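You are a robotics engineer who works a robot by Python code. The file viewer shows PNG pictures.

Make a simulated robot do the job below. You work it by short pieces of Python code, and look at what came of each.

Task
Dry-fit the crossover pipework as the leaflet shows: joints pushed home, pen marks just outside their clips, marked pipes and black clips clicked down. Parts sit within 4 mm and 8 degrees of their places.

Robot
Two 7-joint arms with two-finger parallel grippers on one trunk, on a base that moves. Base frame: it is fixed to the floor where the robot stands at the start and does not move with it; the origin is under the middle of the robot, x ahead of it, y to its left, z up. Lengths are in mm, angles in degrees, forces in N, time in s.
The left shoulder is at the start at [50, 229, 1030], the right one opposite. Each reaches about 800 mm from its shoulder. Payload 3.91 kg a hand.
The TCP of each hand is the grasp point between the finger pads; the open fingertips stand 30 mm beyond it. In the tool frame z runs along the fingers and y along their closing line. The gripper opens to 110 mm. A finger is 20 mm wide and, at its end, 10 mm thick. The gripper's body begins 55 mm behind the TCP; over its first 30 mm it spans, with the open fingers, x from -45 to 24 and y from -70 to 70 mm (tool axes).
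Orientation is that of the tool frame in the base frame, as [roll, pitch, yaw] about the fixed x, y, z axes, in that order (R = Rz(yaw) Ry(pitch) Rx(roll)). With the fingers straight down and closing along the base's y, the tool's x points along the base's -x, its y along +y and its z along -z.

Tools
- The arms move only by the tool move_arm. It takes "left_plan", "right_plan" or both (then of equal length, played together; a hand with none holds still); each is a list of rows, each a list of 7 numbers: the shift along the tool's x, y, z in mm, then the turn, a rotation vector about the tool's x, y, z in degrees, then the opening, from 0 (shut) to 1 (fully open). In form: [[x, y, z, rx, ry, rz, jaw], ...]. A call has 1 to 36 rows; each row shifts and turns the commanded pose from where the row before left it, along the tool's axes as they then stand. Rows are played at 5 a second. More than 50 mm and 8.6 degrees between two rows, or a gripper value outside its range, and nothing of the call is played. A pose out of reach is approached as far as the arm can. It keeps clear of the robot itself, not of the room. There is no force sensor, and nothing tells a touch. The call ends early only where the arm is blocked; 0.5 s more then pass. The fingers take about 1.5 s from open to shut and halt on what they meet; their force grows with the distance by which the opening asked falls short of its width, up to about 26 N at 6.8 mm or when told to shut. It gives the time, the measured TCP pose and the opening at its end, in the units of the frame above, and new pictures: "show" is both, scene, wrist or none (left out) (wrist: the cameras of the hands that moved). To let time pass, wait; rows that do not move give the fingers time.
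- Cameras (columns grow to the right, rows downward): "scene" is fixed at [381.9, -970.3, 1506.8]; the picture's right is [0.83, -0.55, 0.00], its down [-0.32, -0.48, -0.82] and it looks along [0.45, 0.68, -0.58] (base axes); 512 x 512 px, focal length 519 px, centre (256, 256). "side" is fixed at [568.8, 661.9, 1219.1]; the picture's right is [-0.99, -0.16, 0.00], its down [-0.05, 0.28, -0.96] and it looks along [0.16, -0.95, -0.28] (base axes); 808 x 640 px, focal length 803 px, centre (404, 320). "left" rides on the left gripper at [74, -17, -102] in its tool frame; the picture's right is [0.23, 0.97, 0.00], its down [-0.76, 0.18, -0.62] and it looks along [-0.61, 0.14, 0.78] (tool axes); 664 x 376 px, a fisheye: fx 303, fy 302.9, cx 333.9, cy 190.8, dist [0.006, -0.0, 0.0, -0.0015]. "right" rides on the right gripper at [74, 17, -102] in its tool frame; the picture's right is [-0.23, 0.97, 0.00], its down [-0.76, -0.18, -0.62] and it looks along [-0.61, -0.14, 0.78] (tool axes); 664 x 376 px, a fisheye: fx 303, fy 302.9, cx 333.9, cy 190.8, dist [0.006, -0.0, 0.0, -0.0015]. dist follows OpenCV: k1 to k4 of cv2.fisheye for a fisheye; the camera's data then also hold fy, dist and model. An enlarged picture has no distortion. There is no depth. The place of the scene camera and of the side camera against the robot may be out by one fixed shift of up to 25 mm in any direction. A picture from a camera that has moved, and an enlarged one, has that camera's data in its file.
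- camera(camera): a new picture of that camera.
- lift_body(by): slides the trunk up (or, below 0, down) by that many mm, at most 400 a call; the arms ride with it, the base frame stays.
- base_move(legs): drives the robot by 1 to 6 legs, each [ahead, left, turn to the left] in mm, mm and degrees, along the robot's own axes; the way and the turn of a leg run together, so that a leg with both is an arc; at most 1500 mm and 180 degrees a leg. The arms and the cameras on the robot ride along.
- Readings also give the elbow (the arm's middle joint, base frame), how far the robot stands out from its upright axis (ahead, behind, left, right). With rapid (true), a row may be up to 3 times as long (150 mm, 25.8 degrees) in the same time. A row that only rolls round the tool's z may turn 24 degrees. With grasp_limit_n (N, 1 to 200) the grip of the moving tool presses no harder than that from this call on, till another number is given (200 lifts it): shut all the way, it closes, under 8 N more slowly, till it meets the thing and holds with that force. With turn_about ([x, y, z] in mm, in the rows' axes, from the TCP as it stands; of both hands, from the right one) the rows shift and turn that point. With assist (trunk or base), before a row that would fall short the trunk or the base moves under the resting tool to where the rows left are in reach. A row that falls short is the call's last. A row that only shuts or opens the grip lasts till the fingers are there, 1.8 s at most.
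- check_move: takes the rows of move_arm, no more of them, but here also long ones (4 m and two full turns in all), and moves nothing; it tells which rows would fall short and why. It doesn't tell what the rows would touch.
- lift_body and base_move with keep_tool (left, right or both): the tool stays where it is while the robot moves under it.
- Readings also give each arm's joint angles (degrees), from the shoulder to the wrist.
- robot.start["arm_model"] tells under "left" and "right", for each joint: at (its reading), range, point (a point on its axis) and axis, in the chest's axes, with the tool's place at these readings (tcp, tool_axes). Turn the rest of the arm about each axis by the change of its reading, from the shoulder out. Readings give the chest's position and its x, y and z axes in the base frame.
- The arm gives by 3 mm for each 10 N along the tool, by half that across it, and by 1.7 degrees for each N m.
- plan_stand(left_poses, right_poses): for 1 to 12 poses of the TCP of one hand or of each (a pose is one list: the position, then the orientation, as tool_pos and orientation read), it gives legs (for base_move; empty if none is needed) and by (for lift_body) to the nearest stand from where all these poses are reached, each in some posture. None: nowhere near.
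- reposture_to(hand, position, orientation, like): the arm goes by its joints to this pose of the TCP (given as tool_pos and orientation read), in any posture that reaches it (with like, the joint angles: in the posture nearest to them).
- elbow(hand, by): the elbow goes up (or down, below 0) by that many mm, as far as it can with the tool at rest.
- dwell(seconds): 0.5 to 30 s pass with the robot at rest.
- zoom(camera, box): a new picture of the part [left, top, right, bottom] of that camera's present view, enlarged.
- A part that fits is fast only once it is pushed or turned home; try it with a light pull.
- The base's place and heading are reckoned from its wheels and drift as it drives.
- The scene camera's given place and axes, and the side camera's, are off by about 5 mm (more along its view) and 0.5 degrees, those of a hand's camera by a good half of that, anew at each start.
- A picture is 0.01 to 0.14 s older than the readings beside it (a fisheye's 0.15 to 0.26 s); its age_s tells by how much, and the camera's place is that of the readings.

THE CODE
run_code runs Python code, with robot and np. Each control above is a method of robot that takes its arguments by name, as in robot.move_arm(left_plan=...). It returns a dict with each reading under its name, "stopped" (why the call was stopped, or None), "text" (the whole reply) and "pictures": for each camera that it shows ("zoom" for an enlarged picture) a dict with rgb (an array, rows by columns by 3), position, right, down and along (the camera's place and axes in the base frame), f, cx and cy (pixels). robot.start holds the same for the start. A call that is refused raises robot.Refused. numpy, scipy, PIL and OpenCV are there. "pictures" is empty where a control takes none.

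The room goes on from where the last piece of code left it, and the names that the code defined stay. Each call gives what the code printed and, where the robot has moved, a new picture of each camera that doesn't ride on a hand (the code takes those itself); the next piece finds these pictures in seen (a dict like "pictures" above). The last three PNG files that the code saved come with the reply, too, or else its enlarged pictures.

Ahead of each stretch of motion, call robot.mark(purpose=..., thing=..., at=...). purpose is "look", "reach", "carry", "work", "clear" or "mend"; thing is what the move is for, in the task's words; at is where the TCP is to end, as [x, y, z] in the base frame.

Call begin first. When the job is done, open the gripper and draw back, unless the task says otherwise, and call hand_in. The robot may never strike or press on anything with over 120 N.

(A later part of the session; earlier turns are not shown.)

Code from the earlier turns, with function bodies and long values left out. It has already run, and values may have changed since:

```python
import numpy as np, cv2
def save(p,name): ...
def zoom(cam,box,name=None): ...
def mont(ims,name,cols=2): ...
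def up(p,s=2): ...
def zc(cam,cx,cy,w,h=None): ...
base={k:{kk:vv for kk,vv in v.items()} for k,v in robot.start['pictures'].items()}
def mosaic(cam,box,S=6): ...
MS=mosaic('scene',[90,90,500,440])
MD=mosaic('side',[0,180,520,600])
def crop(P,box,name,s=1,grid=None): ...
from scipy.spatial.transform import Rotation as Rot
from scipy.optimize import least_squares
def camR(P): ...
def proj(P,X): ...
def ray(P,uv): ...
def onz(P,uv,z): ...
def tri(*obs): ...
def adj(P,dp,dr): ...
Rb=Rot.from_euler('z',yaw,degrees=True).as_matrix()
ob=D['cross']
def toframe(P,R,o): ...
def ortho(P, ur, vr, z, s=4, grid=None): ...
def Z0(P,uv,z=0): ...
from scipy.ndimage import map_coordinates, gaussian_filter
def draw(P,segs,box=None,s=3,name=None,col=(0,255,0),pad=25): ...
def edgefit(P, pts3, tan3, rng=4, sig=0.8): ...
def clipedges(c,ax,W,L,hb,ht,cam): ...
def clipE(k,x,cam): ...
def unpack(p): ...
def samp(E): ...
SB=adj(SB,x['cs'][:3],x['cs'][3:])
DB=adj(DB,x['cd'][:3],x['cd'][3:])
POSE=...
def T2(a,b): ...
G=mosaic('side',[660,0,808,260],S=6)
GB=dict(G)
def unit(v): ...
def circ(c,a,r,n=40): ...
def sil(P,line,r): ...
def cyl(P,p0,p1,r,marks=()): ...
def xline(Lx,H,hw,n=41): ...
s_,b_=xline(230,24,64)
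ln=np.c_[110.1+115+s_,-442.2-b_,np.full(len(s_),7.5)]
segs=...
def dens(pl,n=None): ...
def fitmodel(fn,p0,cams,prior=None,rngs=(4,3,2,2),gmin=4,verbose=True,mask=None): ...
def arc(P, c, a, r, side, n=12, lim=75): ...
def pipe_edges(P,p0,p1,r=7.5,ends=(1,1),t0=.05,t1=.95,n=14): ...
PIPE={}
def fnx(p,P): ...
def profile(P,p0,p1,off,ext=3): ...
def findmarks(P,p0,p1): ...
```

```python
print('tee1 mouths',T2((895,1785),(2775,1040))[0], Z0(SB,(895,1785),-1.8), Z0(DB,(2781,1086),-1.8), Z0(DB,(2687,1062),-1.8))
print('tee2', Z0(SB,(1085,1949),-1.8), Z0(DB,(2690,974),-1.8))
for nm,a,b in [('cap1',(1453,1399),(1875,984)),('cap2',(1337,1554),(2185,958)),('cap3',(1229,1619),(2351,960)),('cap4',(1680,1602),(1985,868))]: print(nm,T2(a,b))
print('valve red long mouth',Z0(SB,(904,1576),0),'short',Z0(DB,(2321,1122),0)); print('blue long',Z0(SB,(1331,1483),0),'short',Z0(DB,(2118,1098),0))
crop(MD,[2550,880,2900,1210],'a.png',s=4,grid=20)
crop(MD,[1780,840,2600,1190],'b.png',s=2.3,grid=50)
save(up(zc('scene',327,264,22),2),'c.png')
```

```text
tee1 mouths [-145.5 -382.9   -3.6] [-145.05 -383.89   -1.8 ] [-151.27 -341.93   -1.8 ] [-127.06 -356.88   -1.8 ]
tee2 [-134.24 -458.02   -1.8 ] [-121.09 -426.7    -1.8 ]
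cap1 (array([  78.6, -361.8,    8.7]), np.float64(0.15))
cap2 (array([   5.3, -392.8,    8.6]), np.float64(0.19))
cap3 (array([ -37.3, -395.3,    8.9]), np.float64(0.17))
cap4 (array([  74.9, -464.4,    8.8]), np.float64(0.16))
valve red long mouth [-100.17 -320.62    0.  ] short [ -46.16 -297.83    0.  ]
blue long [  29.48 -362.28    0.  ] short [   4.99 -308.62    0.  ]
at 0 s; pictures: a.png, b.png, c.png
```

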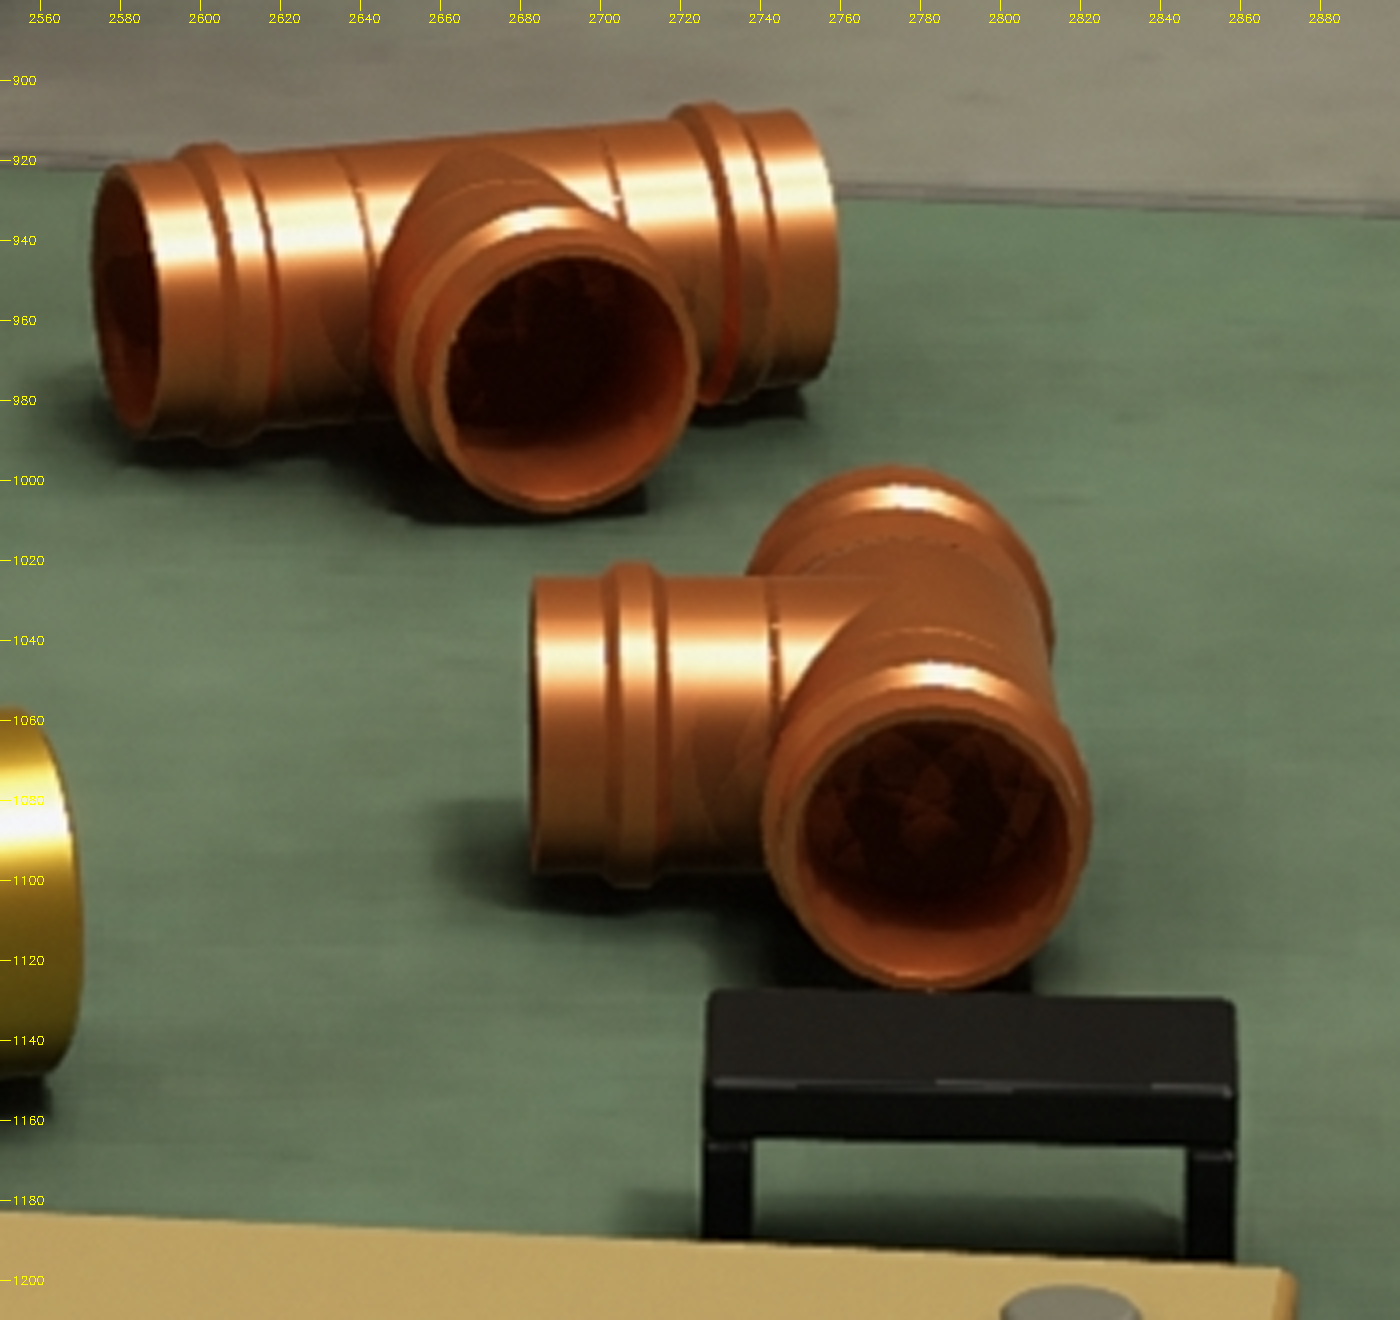

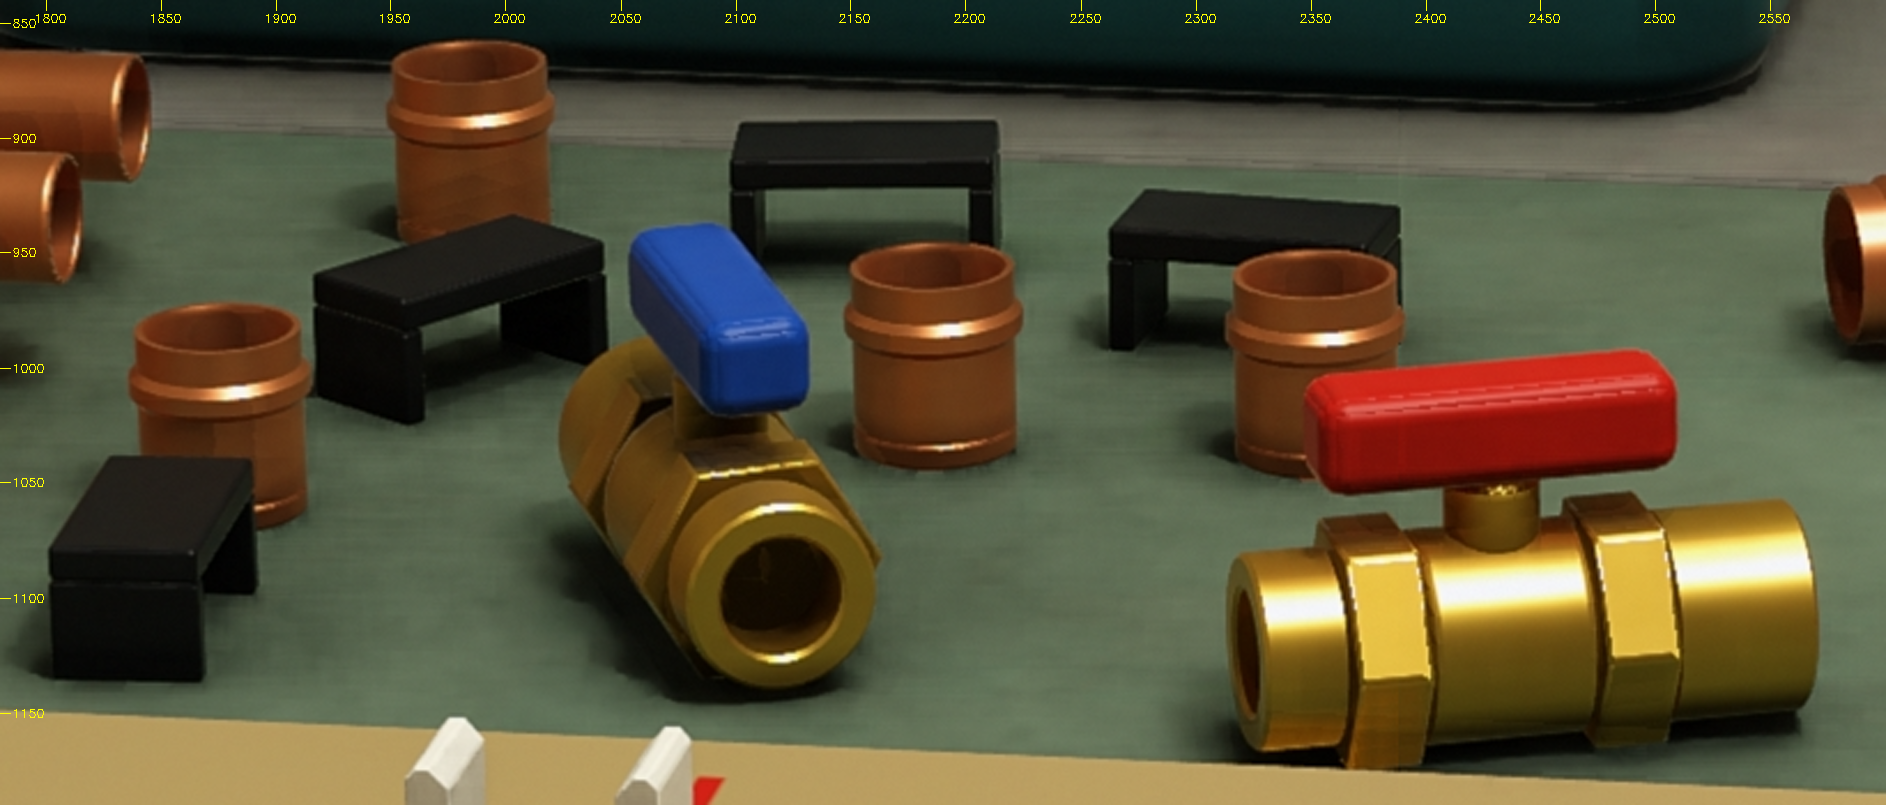

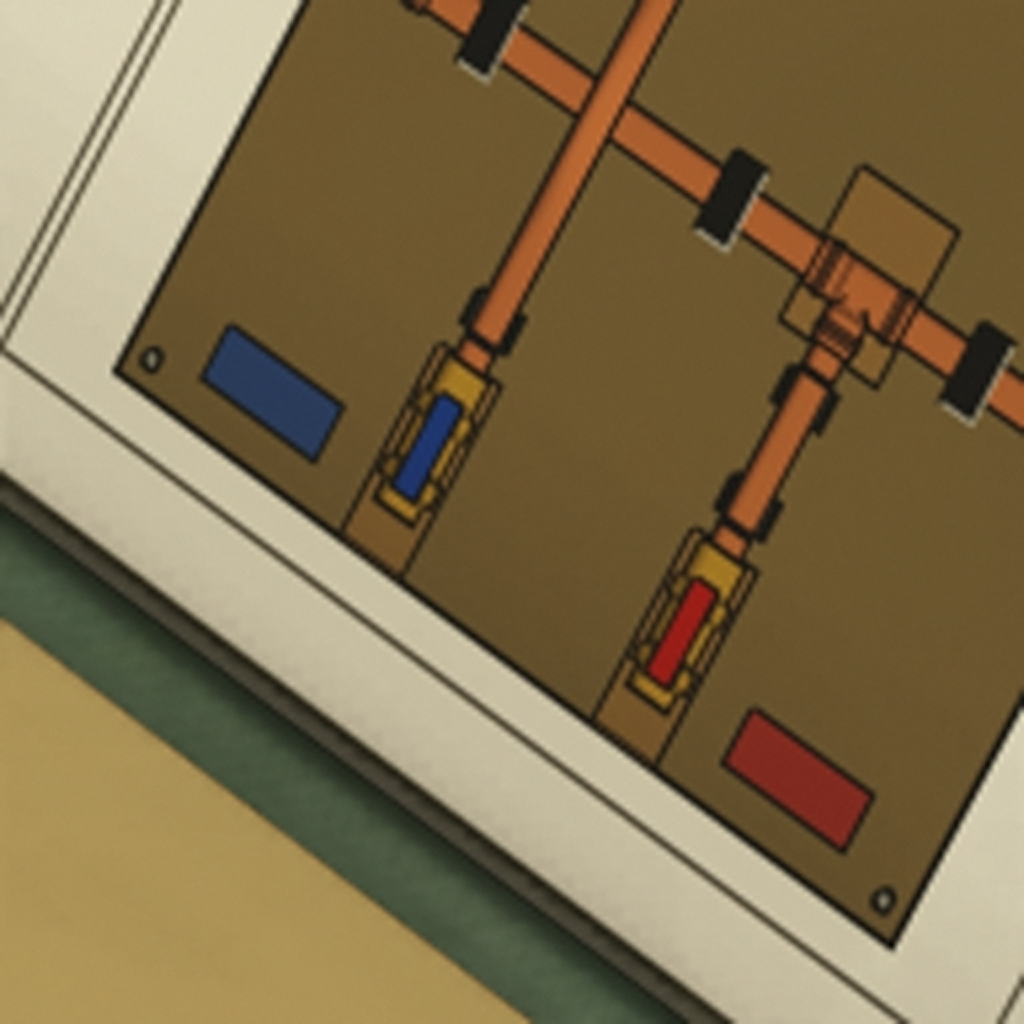

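```python
def Tm(pos,R=None):
    T=np.eye(4); T[:3,3]=pos
    if R is not None: T[:3,:3]=R
    return T
def Rz(a): return Rot.from_euler('z',a,degrees=True).as_matrix()
def Rx(a): return Rot.from_euler('x',a,degrees=True).as_matrix()
def Ry(a): return Rot.from_euler('y',a,degrees=True).as_matrix()
def ap(T,X): return np.asarray(X,float)@T[:3,:3].T+T[:3,3]
inv=np.linalg.inv
def rim(P,c,a,r,force=None):
    # outline of a rim whose outward normal is a
    facing=((P['position']-c)@a>0) if force is None else force
    return arc(P,c,a,r,-1 if facing else 1)
# tee: branch along local +x, run along y
def tee_edges(P,T,H=22.5,r=9.,rb=10.1):
    E=[]; c=T[:3,3]
    for d in((1,0,0),(0,1,0),(0,-1,0)):
        a=T[:3,:3]@np.array(d,float); E.append(rim(P,c+a*H,a,r))
        E+=sil(P,[c+a*(H-3.5),c+a*(H-2),c+a*(H-.5)],r)+sil(P,[c+a*(H-13),c+a*(H-11),c+a*(H-9)],r)
    return E
def cap_edges(P,T,H=20.6,r=9.):
    # local z = mouth direction, origin at mouth
    a=T[:3,2]; c=T[:3,3]
    return [rim(P,c,a,r),rim(P,c-a*H,-a,r-.2)]+sil(P,np.linspace(c-a*9,c-a*(H-2),5),r)+sil(P,np.linspace(c-a*.7,c-a*3.3,3),r)
def valve_edges(P,T,L=59,r=11.9,r2=10.4):
    # local +x towards the long (pipe) end, origin at its mouth
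    a=T[:3,0]; c=T[:3,3]
    return [rim(P,c-a*.3,a,r),rim(P,c-a*(L-.3),-a,r2)]+sil(P,np.linspace(c-a*1.5,c-a*13,6),r)+sil(P,np.linspace(c-a*(L-1.5),c-a*(L-8),4),r2)
def blk_edges(P,T,L=30.2,W=14,H=13,top_only=False):
    # origin at the middle of the top, x along the bridge
    loc=(P['position']-T[:3,3])@T[:3,:3]; sx=np.sign(loc[0]); sy=np.sign(loc[1]); l=L/2; w=W/2
    E=[[(-sx*(l-.15),w,-.15),(-sx*(l-.15),-w,-.15)],[(l,-sy*(w-.15),-.15),(-l,-sy*(w-.15),-.15)],[(sx*l,w,-H),(sx*l,-w,-H)],[(sx*l,-sy*w,0),(sx*l,-sy*w,-H)],[(-sx*l,sy*w,0),(-sx*l,sy*w,-H)]]
    return [ap(T,e) for e in E]
OBJ={}
ims=[]
for nm,p0 in(('tee1',[-148.2,-362.5,-2,8.5,22.5,9]),('tee2',[-112.5,-449,-2,112,22.5,9])):
    fn=lambda p,P: tee_edges(P,Tm(p[:3],Rz(p[3])),p[4],p[5])
    p=fitmodel(fn,p0,[SB,DB],prior=[3,3,.5,5,2,.5],rngs=(6,4,3,2,2)); OBJ[nm]=Tm(p[:3],Rz(p[3]))
    ims+=[draw(SB,fn(p,SB),s=2.5,pad=10),draw(DB,fn(p,DB),s=2.5,pad=10)]
for nm,p0 in(('vred',[-100.2,-320.6,0,203,59,11.9,10.4]),('vblue',[29.5,-362.3,0,-65.5,59,11.9,10.4])):
    fn=lambda p,P: valve_edges(P,Tm(p[:3],Rz(p[3])),*p[4:])
    p=fitmodel(fn,p0,[SB,DB],prior=[3,3,.5,5,2,1,1],rngs=(6,4,3,2,2)); OBJ[nm]=Tm(p[:3],Rz(p[3]))
    ims+=[draw(SB,fn(p,SB),s=2,pad=10),draw(DB,fn(p,DB),s=2,pad=10)]
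mont(ims,'a.png',4)
ims=[]
for nm,p0 in(('cap1',[78.6,-361.8]),('cap2',[5.3,-392.8]),('cap3',[-37.3,-395.3]),('cap4',[74.9,-464.4])):
    fn=lambda p,P: cap_edges(P,Tm(p[:3]),*p[3:])
    p=fitmodel(fn,p0+[8.7,20.6,9],[SB,DB],prior=[3,3,1,1,.5]); OBJ[nm]=Tm(p[:3])
    ims+=[draw(SB,fn(p,SB),s=3,pad=10),draw(DB,fn(p,DB),s=3,pad=10)]
mont(ims,'b.png',4)
bl={'k1':[(630,1604),(715,1556),(745,1584),(661,1632)],'k2':[(1310,1335),(1345,1314),(1410,1361),(1375,1383)],'k3':[(1486,1488),(1537,1488),(1551,1558),(1498,1559)],
'k4':[(1294,1703),(1382,1665),(1413,1701),(1325,1740)],'k5':[(1488,1691),(1556,1638),(1598,1667),(1530,1721)],'k6':[(2105,1155),(2133,1136),(2207,1179),(2180,1198)]}
ims=[]
for nm,c in bl.items():
    Q=Z0(SB,c,1.3)[:,:2]; cc=Q.mean(0); e1=(Q[1]-Q[0]+Q[2]-Q[3])/2; e2=(Q[3]-Q[0]+Q[2]-Q[1])/2
    if np.linalg.norm(e2)>np.linalg.norm(e1): e1,e2=e2,e1
    print(nm,cc,np.linalg.norm(e1).round(1),np.linalg.norm(e2).round(1))
    fn=lambda p,P: blk_edges(P,Tm(p[:3],Rz(p[3])),*p[4:])
    cams=[SB,DB] if nm!='k6' else [SB]
    p=fitmodel(fn,[cc[0],cc[1],1.3,np.degrees(np.arctan2(e1[1],e1[0])),30.3,14.5,13.3],cams,prior=[3,3,.3 if nm=='k6' else 2,5,1,1,1]); OBJ[nm]=Tm(p[:3],Rz(p[3]))
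    ims+=[draw(P,fn(p,P),s=3,pad=10) for P in cams]
mont(ims,'c.png',4)
```

```text
fit [-148.75 -361.99   -2.38    7.85   22.92    9.13] med 0.24 n [72, 70]
fit [-112.51 -449.44   -2.38  112.22   22.96    9.14] med 0.25 n [72, 71]
fit [ -99.82 -320.85   -0.88  202.38   58.03   11.02   10.27] med 0.24 n [41, 44]
fit [  29.79 -361.63   -0.67  -64.24   57.87   10.99   10.09] med 0.24 n [44, 39]
fit [  78.79 -362.59    8.31   20.55    8.97] med 0.24 n [40, 31]
fit [   5.35 -393.68    8.83   21.07    9.03] med 0.24 n [40, 40]
fit [ -37.44 -396.09    8.76   21.06    9.01] med 0.26 n [40, 34]
fit [  75.22 -465.07    8.81   20.78    9.04] med 0.24 n [40, 31]
k1 [-157.07 -291.66] 30.3 14.9
fit [-157.74 -292.53    2.79    4.35   30.79   15.12   14.56] med 0.24 n [35, 29]
k2 [  76.11 -320.84] 29.6 16.2
fit [  75.55 -321.78    2.76  -86.91   30.38   15.6    14.9 ] med 0.02 n [35, 35]
k3 [  64.12 -408.48] 29.8 15.8
fit [  63.36 -409.63    2.72 -124.97   30.36   15.71   14.83] med 0.22 n [34, 35]
k4 [ -22.96 -434.83] 30.0 15.5
fit [ -23.82 -435.79    2.7    -4.99   30.55   15.61   14.49] med 0.22 n [35, 34]
k5 [  27.31 -458.95] 30.3 15.2
fit [  26.76 -459.68    2.7     8.2    30.36   15.68   14.84] med 0.08 n [35, 31]
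k6 [ 366.53 -405.79] 30.4 16.8
fit [ 367.64 -405.21    1.32  -89.46   30.27   16.01   13.69] med 0.12 n [35]
at 0 s; pictures: b.png, c.png
```

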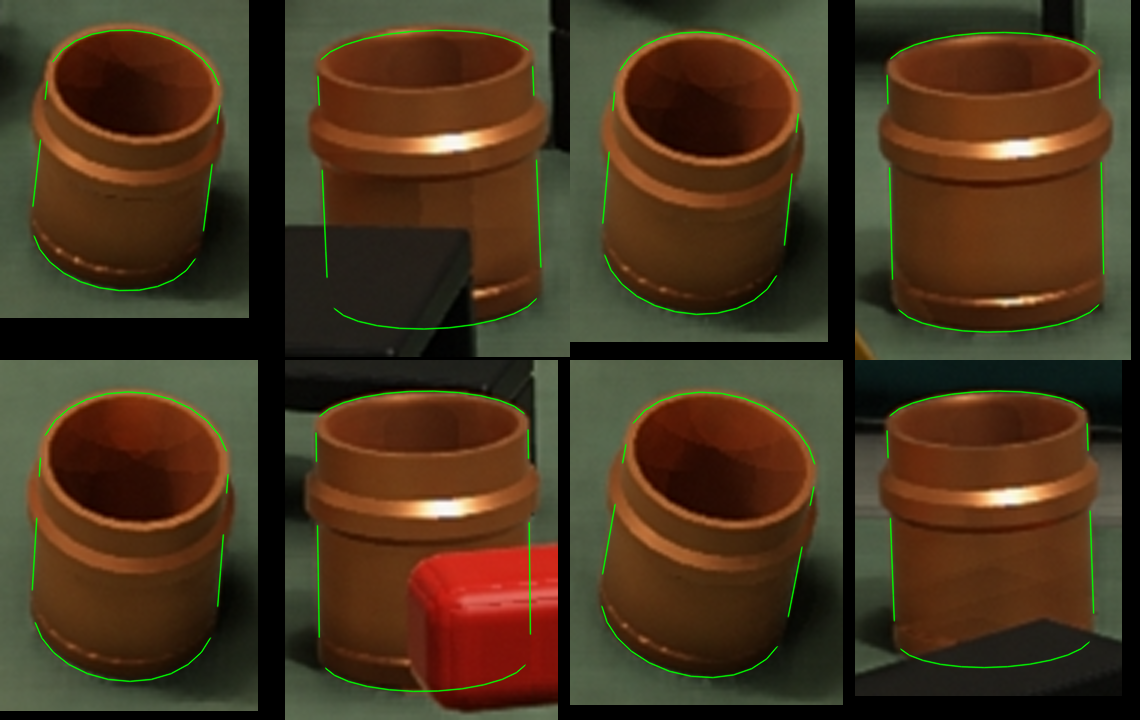

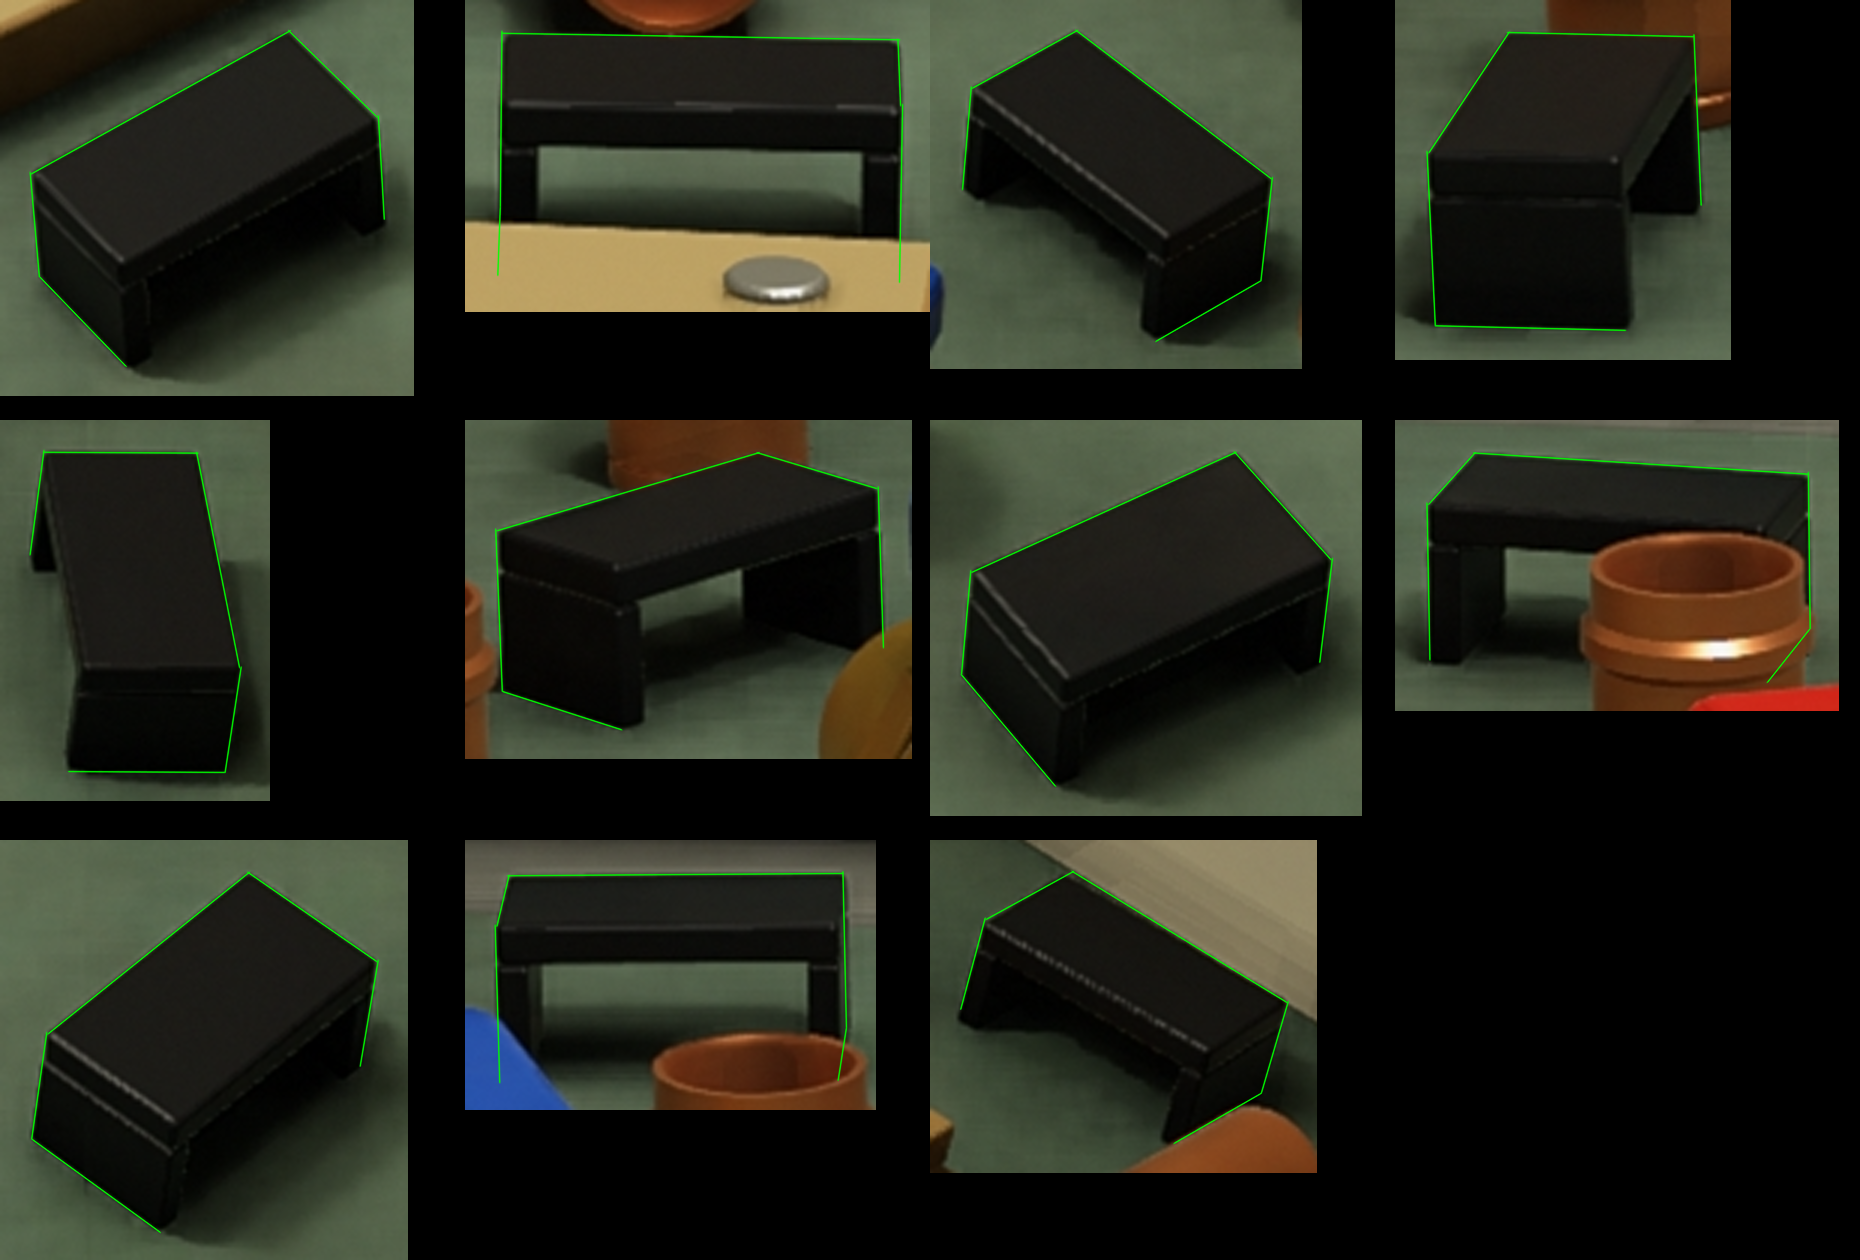

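```python
fn=lambda p,P: blk_edges(P,Tm([p[0],p[1],2.7],Rz(p[2])),30.4,15.7,14.8)
p=fitmodel(fn,[366.6,-406.5,-89.5],[SB]); OBJ['k6']=Tm([p[0],p[1],2.7],Rz(p[2]))
S0=dict(base['scene']); S0.update(POSE['scene']); D0=dict(base['side']); D0.update(POSE['side'])
print('table back edge',Z0(SB,[(2400,1296),(2000,1047),(1800,930)],-12.2))
print('leaflet corners: bottom R',Z0(SB,(1518,1179),-8), 'topR',tri((S0,(414,154)),(D0,(106.5,185.5))))
print('leaflet bottom L',tri((S0,(234,205)),(D0,(66,513))))
print('tray rim',tri((S0,(431,351)),(D0,(318,267)))) 
zf=-835
print('leg FL bottom',Z0(S0,[(160,472),(166,468)],zf))
L0=base['left'];R0=base['right']
for nm,P,uv in(('L legR',L0,(200,48)),('L legL',L0,(325,60)),('L other',L0,(342,94)),('R legR',R0,(327,84)),('R legL',R0,(452,62))): print(nm,onz(P,np.array(uv,float),0))
print('counter edge',onz(R0,np.array([(215,0),(295,208)],float),815), 'table front',onz(R0,np.array([(297,214),(586,162)],float),823))
save(up(zoom('scene',[60,256,316,512]),2),'a.png')
save(up(zoom('side',[400,250,808,640]),1.5),'b.png')
M2=mosaic('scene',[330,330,512,512],S=4); M2.update(POSE['scene']); crop(M2,[0,0,728,728],'c.png',grid=100)
```

```text
fit [ 366.1  -406.07  -89.3 ] med 0.25 n [35]
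table back edge [[ 393.36 -488.59  -12.2 ]
 [ 394.25 -316.53  -12.2 ]
 [ 390.81 -219.21  -12.2 ]]
leaflet corners: bottom R [ 186.99 -276.75   -8.  ] topR (array([ 336.42, -277.49,  254.32]), np.float64(0.22779389587612306))
leaflet bottom L (array([184.11, 138.21,  -2.94]), np.float64(2.489754697600375))
tray rim (array([ 112.3 , -552.09,   81.12]), np.float64(4.740978619902454))
leg FL bottom [[-155.34   75.42 -835.  ]
 [-133.39   77.16 -835.  ]]
L legR [ 679.08 -517.13    0.  ]
L legL [648.1   19.09   0.  ]
L other [780.07 122.43   0.  ]
R legR [ 648.36 -538.96    0.  ]
R legL [647.23  12.03   0.  ]
counter edge [[ 218.63 -578.78  815.  ]
 [ 610.91 -577.89  815.  ]] table front [[ 619.93 -575.94  823.  ]
 [ 626.96   52.3   823.  ]]
at 0 s; pictures: a.png, b.png, c.png
```

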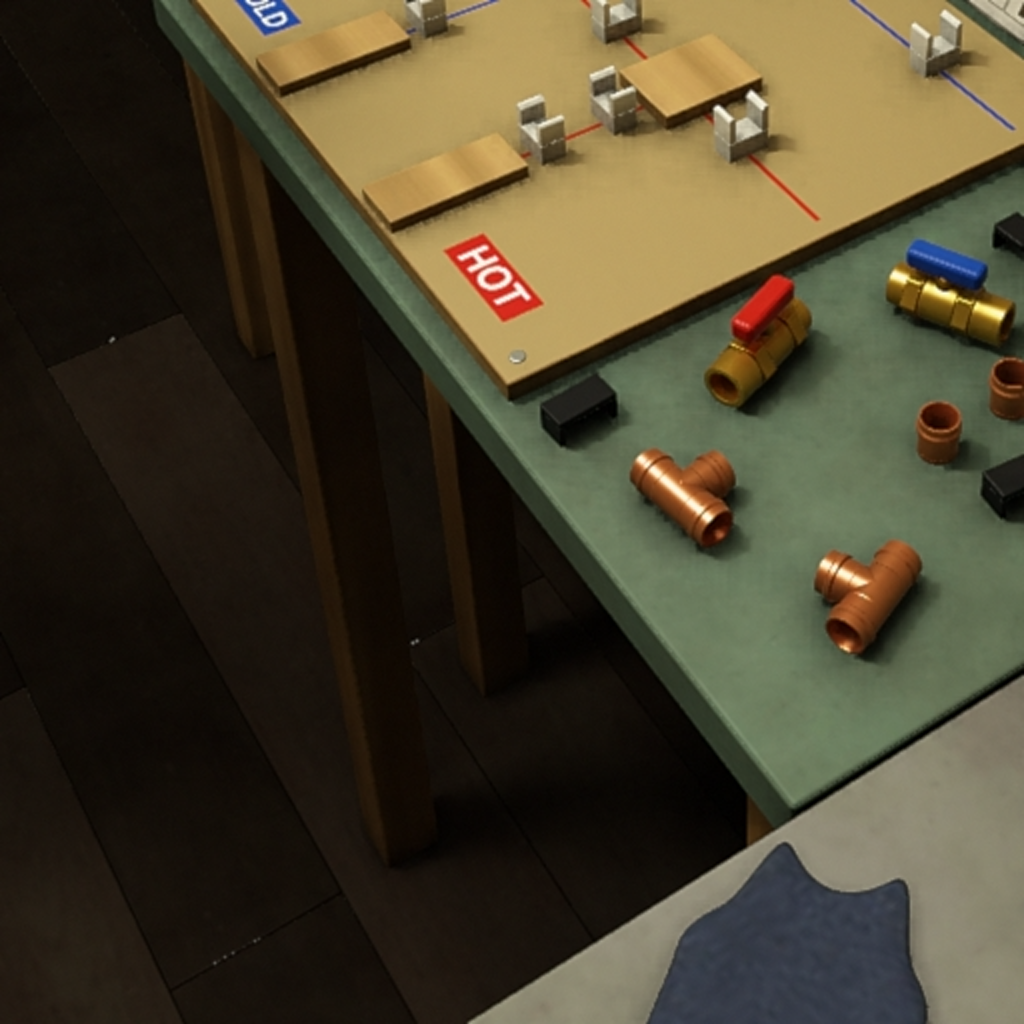

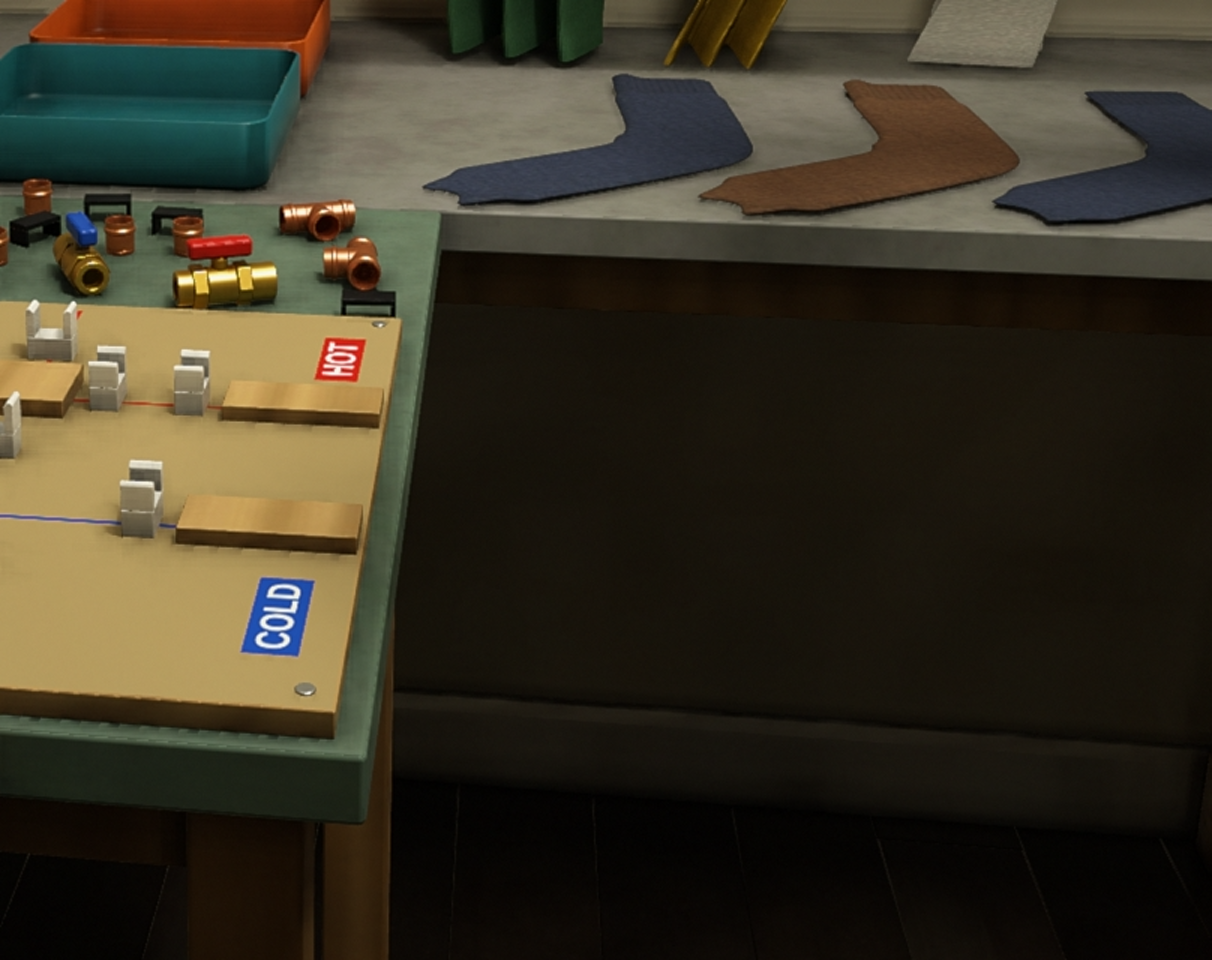

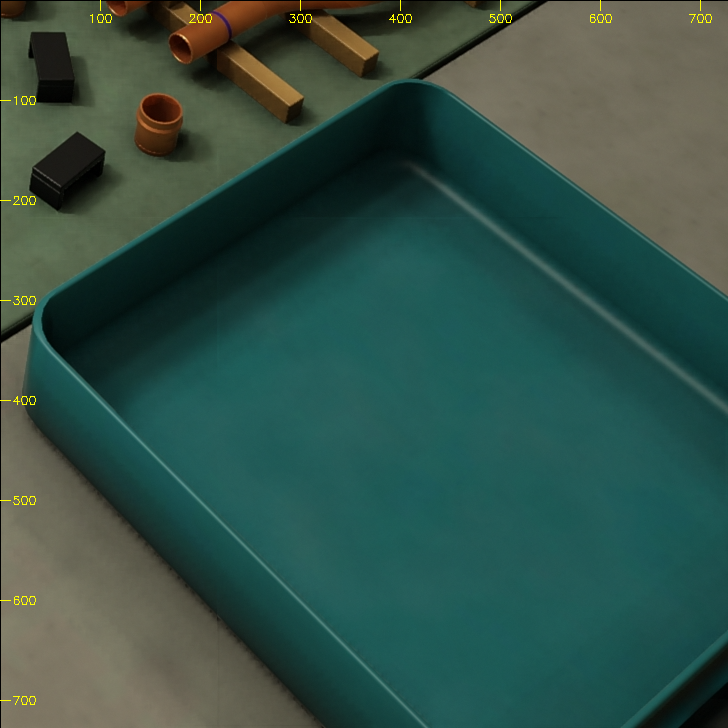

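```python
p=zoom('scene',[0,362,150,512]); save(np.clip((p['rgb']/255.)**.6*300,0,255).astype(np.uint8),'a.png')
TB=Tm(ob,Rb)   # board -> base, first guess
def pose6(T): return list(np.round(T[:3,3],1))+list(np.round(Rot.from_matrix(T[:3,:3]).as_euler('xyz',degrees=True),1))
RD=np.diag([-1.,1,-1])
for X,tilt in (((1000,-450,880),0),((1100,-450,880),0),((1150,-480,870),0),((1180,-480,870),30),((1180,-480,870),45),((1100,-250,870),0)):
    T=Tm(X,Ry(-tilt)@RD)
    r=robot.plan_stand(right_poses=[[float(v) for v in pose6(T)]])
    print(X,tilt,r['text'] if r else None)
```

```text
(1000, -450, 880) 0 legs: [[375.0, -225.0, 0.0], [0.0, 0.0, 30.0]]
by: 0.0
(1100, -450, 880) 0 legs: [[375.0, -300.0, 0.0], [0.0, 0.0, 60.0]]
by: 0.0
(1150, -480, 870) 0 legs: [[375.0, -300.0, 0.0], [0.0, 0.0, 60.0]]
by: 0.0
(1180, -480, 870) 30 legs: [[375.0, -300.0, 0.0], [0.0, 0.0, 60.0]]
by: 0.0
(1180, -480, 870) 45 legs: [[375.0, -225.0, 0.0], [0.0, 0.0, 60.0]]
by: 0.0
(1100, -250, 870) 0 legs: [[375.0, -225.0, 0.0], [0.0, 0.0, 60.0]]
by: 0.0
at 0 s; pictures: scene, side, a.png
```

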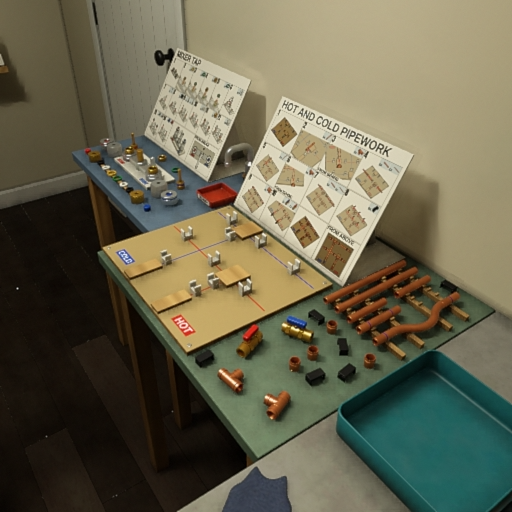

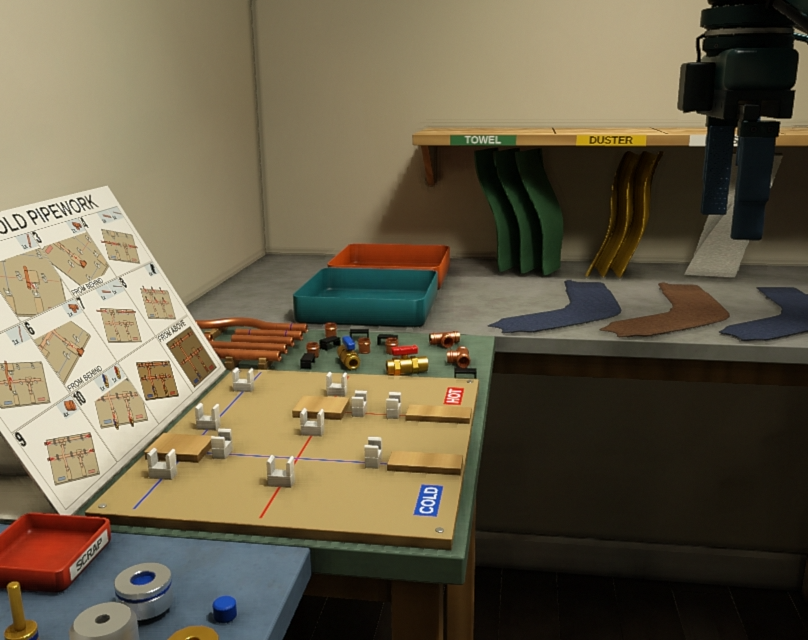

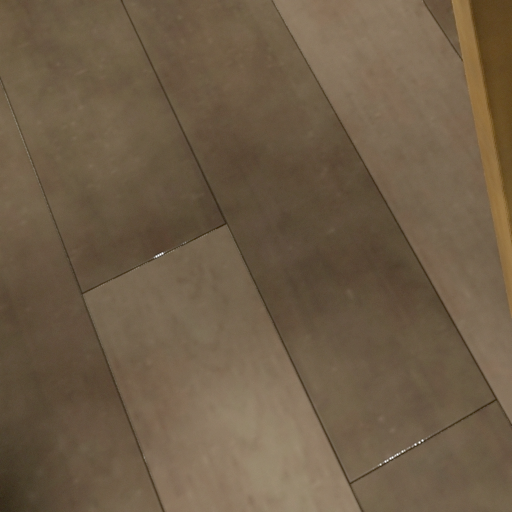

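```python
AM=robot.start['arm_model']
ARM={}
for h in('left','right'):
    m=AM[h]; ARM[h]=dict(at=np.array(m['at']),rng=np.array(m['range']),pt=np.array(m['point']),ax=np.array([unit(a) for a in m['axis']]),tcp=np.array(m['tcp']),R=np.array(m['tool_axes']).T)
def rotm(a,t):
    K=np.array([[0,-a[2],a[1]],[a[2],0,-a[0]],[-a[1],a[0],0]]); return np.eye(3)+np.sin(t)*K+(1-np.cos(t))*K@K
def fk(h,q,full=False):
    A=ARM[h]; R=np.eye(3); t=np.zeros(3); d=np.radians(np.asarray(q)-A['at']); P=[];AX=[]
    for i in range(7):
        p=R@A['pt'][i]+t; a=R@A['ax'][i]; P.append(p); AX.append(a)
        Ri=rotm(a,d[i]); R=Ri@R; t=Ri@(t-p)+p
    T=Tm(R@A['tcp']+t,R@A['R'])
    return (T,np.array(P),np.array(AX)) if full else T
def ik(h,T,q0,it=60,center=0.02,margin=3):
    A=ARM[h]; q=np.array(q0,float); lo=A['rng'][:,0]+margin; hi=A['rng'][:,1]-margin; mid=(lo+hi)/2; hw=(hi-lo)/2
    for k in range(it):
        F,P,AX=fk(h,q,True)
        e=np.r_[(T[:3,3]-F[:3,3])/300,Rot.from_matrix(T[:3,:3]@F[:3,:3].T).as_rotvec()]
        J=np.vstack([np.cross(AX,F[:3,3]-P).T/300,AX.T])
        if np.linalg.norm(e)>.4: e*=.4/np.linalg.norm(e)
        z=(q-mid)/hw; g=-center*z**3*(k<it-6)*5
        free=np.ones(7,bool)
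        for _ in range(3):
            Jf=J*free; Ji=Jf.T@inv(Jf@Jf.T+1e-4*np.eye(6)); dq=np.degrees(Ji@e+(np.eye(7)-Ji@Jf)@(g*free))
            bad=((q+dq>hi)&(dq>0)|(q+dq<lo)&(dq<0))&free&((q>hi-.5)|(q<lo+.5))
            if not bad.any(): break
            free&=~bad
        q=np.clip(q+np.clip(dq,-20,20),lo,hi)
    F=fk(h,q); err=np.linalg.norm(T[:3,3]-F[:3,3])+np.degrees(Rot.from_matrix(T[:3,:3]@F[:3,:3].T).magnitude())*3
    return q,err
for h in ARM:
    F,P,AX=fk(h,ARM[h]['at'],True); print(h,np.linalg.norm(P[3]-P[1]),np.linalg.norm(P[5]-P[3]),np.linalg.norm(F[:3,3]-P[5]))
    print(fk(h,[0,0,0,0,0,0,0],True))
# rails
print('rail tops', Z0(SB,[(1869,1608),(1895,1587),(1983,1536),(2008,1517),(2152,1426),(2177,1414),(2253,1367),(2276,1355)],0))
print('stops', Z0(SB,[(1695,1437),(1717,1430),(1806,1375),(1828,1368),(1974,1283),(1996,1276),(2074,1227),(2095,1221)],5))
save(ortho(SB,(100,400),(-500,-270),0,4,10),'a.png')
```

```text
left 310.6032195583297 300.6537709725258 190.00005263157166
(array([[  -1.  ,   -0.  ,   -0.  ,   49.93],
       [  -0.  ,    1.  ,   -0.  ,  229.03],
       [   0.  ,   -0.  ,   -1.  , -799.95],
       [   0.  ,    0.  ,    0.  ,    1.  ]]), array([[  50.  ,  164.6 ,    0.  ],
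       [  50.  ,  229.  ,    0.  ],
       [  49.98,  229.02,  -92.95],
       [  69.97,  229.01, -309.96],
       [  49.99,  229.02, -406.  ],
       [  49.95,  228.96, -609.95],
       [  49.87,  229.  , -664.95]]), array([[ 0., -1.,  0.],
       [ 1.,  0., -0.],
       [ 0.,  0.,  1.],
       [ 0., -1.,  0.],
       [ 0.,  0.,  1.],
       [ 0., -1.,  0.],
       [ 0.,  0.,  1.]]))
right 310.65443824288104 300.6796468003779 190.00000000000003
(array([[  -1.  ,    0.  ,    0.  ,   50.02],
       [   0.  ,    1.  ,    0.  , -229.03],
       [  -0.  ,    0.  ,   -1.  , -800.02],
       [   0.  ,    0.  ,    0.  ,    1.  ]]), array([[  50.  , -164.6 ,    0.  ],
       [  50.  , -229.  ,    0.  ],
       [  49.97, -229.02,  -92.95],
       [  70.  , -228.98, -310.01],
       [  50.01, -229.02, -405.97],
       [  50.03, -229.06, -610.02],
       [  50.03, -229.05, -665.02]]), array([[ 0., -1.,  0.],
       [-1.,  0.,  0.],
       [-0., -0., -1.],
       [-0., -1.,  0.],
       [-0., -0., -1.],
       [-0., -1., -0.],
       [ 0.,  0., -1.]]))
rail tops [[ 126.24 -492.18    0.  ]
 [ 139.02 -490.73    0.  ]
 [ 177.08 -491.39    0.  ]
 [ 189.68 -490.3     0.  ]
 [ 258.87 -489.19    0.  ]
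 [ 269.93 -490.11    0.  ]
 [ 308.44 -489.82    0.  ]
 [ 319.46 -490.4     0.  ]]
stops [[ 132.16 -414.56    5.  ]
 [ 140.1  -416.2     5.  ]
 [ 181.94 -414.2     5.  ]
 [ 190.21 -415.88    5.  ]
 [ 261.36 -414.25    5.  ]
 [ 270.17 -415.99    5.  ]
 [ 312.07 -413.85    5.  ]
 [ 320.53 -415.78    5.  ]]
at 0 s; pictures: a.png
```

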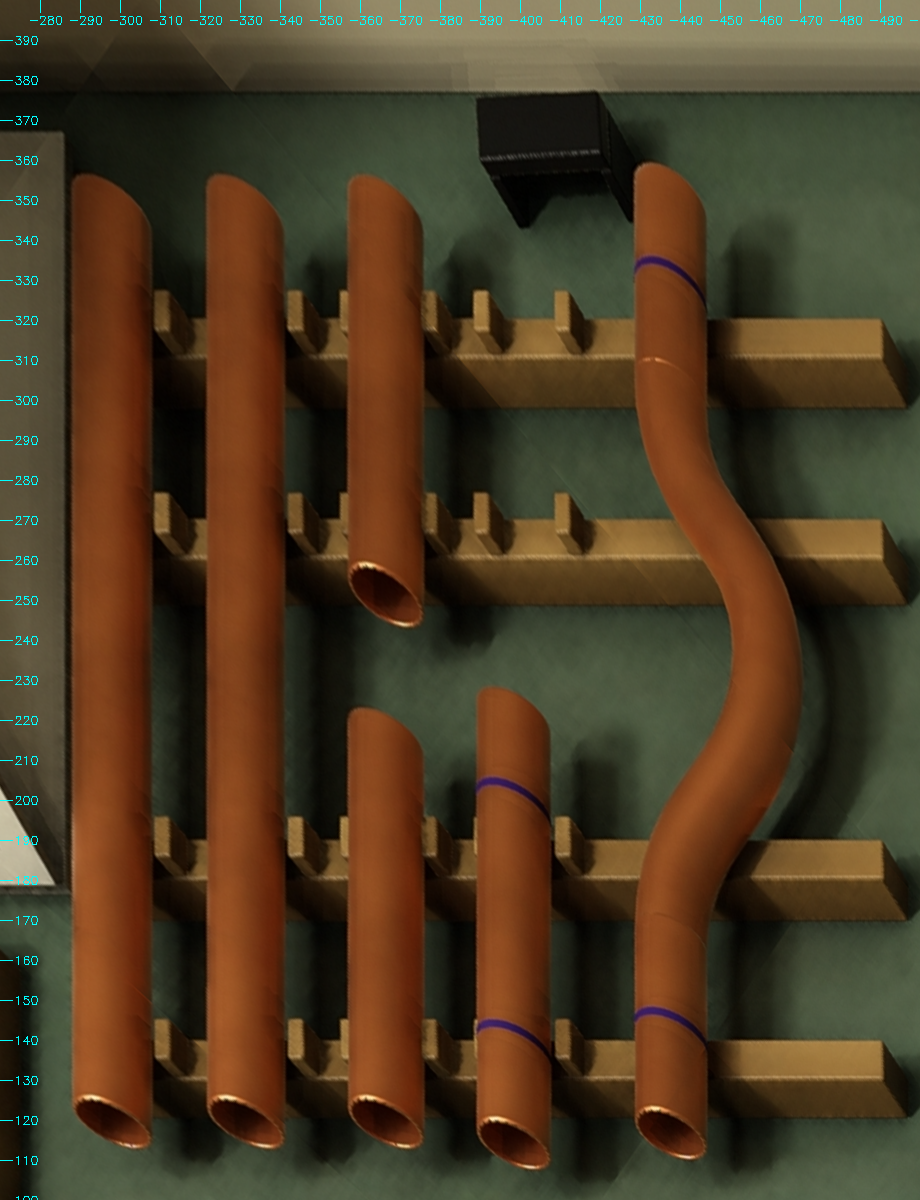

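```python
def tool(az,tilt=0,roll=0): return Rz(az)@Ry(-tilt)@RD@Rz(roll)
def gp(pt,R,g=24): return Tm(np.array(pt,float)-R[:,2]*g,R)
tasks=[('right','M pick',gp((160,-404,7),tool(0,0))),('right','M put',gp((-62,-130,20),tool(0,0))),
('right','tee1',gp((-149,-362,-2),tool(188))),('right','tee2',gp((-112,-449,-2),tool(-68))),('right','teeH',gp((0,-130,20),tool(0))),('right','teeC',gp((143,0,20),tool(0))),
('right','S2',gp((252,-372,7),tool(0,25))),('right','S2put',gp((0,-245,20),tool(90,25))),('right','S1',gp((201,-372,7),tool(0,25))),('right','S1put',gp((125,115,20),tool(90,25))),
('right','L1',gp((226,-304,7),tool(0,30))),('right','Lh',gp((0,10,20),tool(90,30))),('right','Lc',gp((125,-135,20),tool(90,30))),
('right','X',gp((160,-442,7),tool(0,0))),('left','Xput',gp((0,0,44),tool(0,0))),
('right','k6',gp((366,-406,-4),tool(0,35))),('right','kcL',gp((125,58,25),tool(90,0))),('right','khL',gp((0,58,25),tool(90,0))),
('right','cap',gp((78,-362,0),tool(0,47))),('right','cap3',gp((-37,-396,0),tool(0,47))),('right','capcL',gp((125,125,20),tool(90,47,180))),('right','caphL',gp((0,125,20),tool(90,47,180))),
('right','capcR',gp((125,-255,20),tool(-90,47,180))),('right','caphR',gp((0,-255,20),tool(-90,47,180))),
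('right','vC',gp((-145,0,20),tool(0))),('right','vH',gp((-145,-130,20),tool(0)))]
seeds={'right':[[40,50,30,70,30,-70,0],[30,70,-30,70,-30,-70,0],[60,30,0,60,0,-80,0],[30,70,40,80,90,-80,30]],'left':[[40,50,30,70,30,-70,0],[60,30,-30,60,-30,-70,0],[30,70,-40,80,90,80,30],[100,10,-70,70,-60,100,-100]]}
def evalstand(x,y,hd,z,verbose=False):
    C=inv(Tm((x,y,z),Rz(hd))); out=[]
    for h,nm,T in tasks:
        Tc=C@TB@T; W=Tc[:3,3]-190*Tc[:3,2]; d=np.linalg.norm(W-np.array([50,229 if h=='left' else -229,0]))
        out.append((nm,round(d)))
    return out
for st in[(378,-265,0,1080),(378,-250,20,1080),(378,-250,30,1080),(378,-250,40,1080),(378,-230,35,1060),(378,-250,50,1080)]:
    print(st,evalstand(*st))
```

```text
(378, -265, 0, 1080) [('M pick', 561), ('M put', 430), ('tee1', 255), ('tee2', 295), ('teeH', 480), ('teeC', 672), ('S2', 564), ('S2put', 406), ('S1', 513), ('S1put', 673), ('L1', 530), ('Lh', 501), ('Lc', 548), ('X', 562), ('Xput', 395), ('k6', 648), ('kcL', 694), ('khL', 605), ('cap', 338), ('cap3', 229), ('capcL', 644), ('caphL', 546), ('capcR', 608), ('caphR', 504), ('vC', 470), ('vH', 368)]
(378, -250, 20, 1080) [('M pick', 487), ('M put', 343), ('tee1', 178), ('tee2', 236), ('teeH', 392), ('teeC', 584), ('S2', 488), ('S2put', 326), ('S1', 437), ('S1put', 586), ('L1', 448), ('Lh', 413), ('Lc', 463), ('X', 493), ('Xput', 478), ('k6', 574), ('kcL', 607), ('khL', 522), ('cap', 265), ('cap3', 170), ('capcL', 556), ('caphL', 462), ('capcR', 521), ('caphR', 418), ('vC', 394), ('vH', 284)]
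(378, -250, 30, 1080) [('M pick', 458), ('M put', 302), ('tee1', 150), ('tee2', 219), ('teeH', 351), ('teeC', 543), ('S2', 457), ('S2put', 292), ('S1', 406), ('S1put', 545), ('L1', 414), ('Lh', 373), ('Lc', 426), ('X', 466), ('Xput', 517), ('k6', 545), ('kcL', 567), ('khL', 482), ('cap', 237), ('cap3', 155), ('capcL', 516), ('caphL', 422), ('capcR', 481), ('caphR', 378), ('vC', 358), ('vH', 245)]
(378, -250, 40, 1080) [('M pick', 436), ('M put', 261), ('tee1', 135), ('tee2', 216), ('teeH', 311), ('teeC', 503), ('S2', 433), ('S2put', 267), ('S1', 383), ('S1put', 505), ('L1', 385), ('Lh', 333), ('Lc', 393), ('X', 447), ('Xput', 552), ('k6', 522), ('kcL', 526), ('khL', 442), ('cap', 219), ('cap3', 156), ('capcL', 476), ('caphL', 382), ('capcR', 443), ('caphR', 339), ('vC', 320), ('vH', 205)]
(378, -230, 35, 1060) [('M pick', 449), ('M put', 269), ('tee1', 145), ('tee2', 226), ('teeH', 320), ('teeC', 511), ('S2', 445), ('S2put', 279), ('S1', 395), ('S1put', 511), ('L1', 396), ('Lh', 339), ('Lc', 404), ('X', 460), ('Xput', 538), ('k6', 534), ('kcL', 533), ('khL', 446), ('cap', 223), ('cap3', 154), ('capcL', 482), ('caphL', 384), ('capcR', 449), ('caphR', 342), ('vC', 321), ('vH', 209)]
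(378, -250, 50, 1080) [('M pick', 424), ('M put', 222), ('tee1', 138), ('tee2', 227), ('teeH', 274), ('teeC', 465), ('S2', 418), ('S2put', 252), ('S1', 369), ('S1put', 466), ('L1', 365), ('Lh', 294), ('Lc', 367), ('X', 438), ('Xput', 585), ('k6', 509), ('kcL', 486), ('khL', 401), ('cap', 213), ('cap3', 172), ('capcL', 439), ('caphL', 343), ('capcR', 408), ('caphR', 301), ('vC', 280), ('vH', 164)]
at 0 s; pictures: none, as the robot has not moved
```

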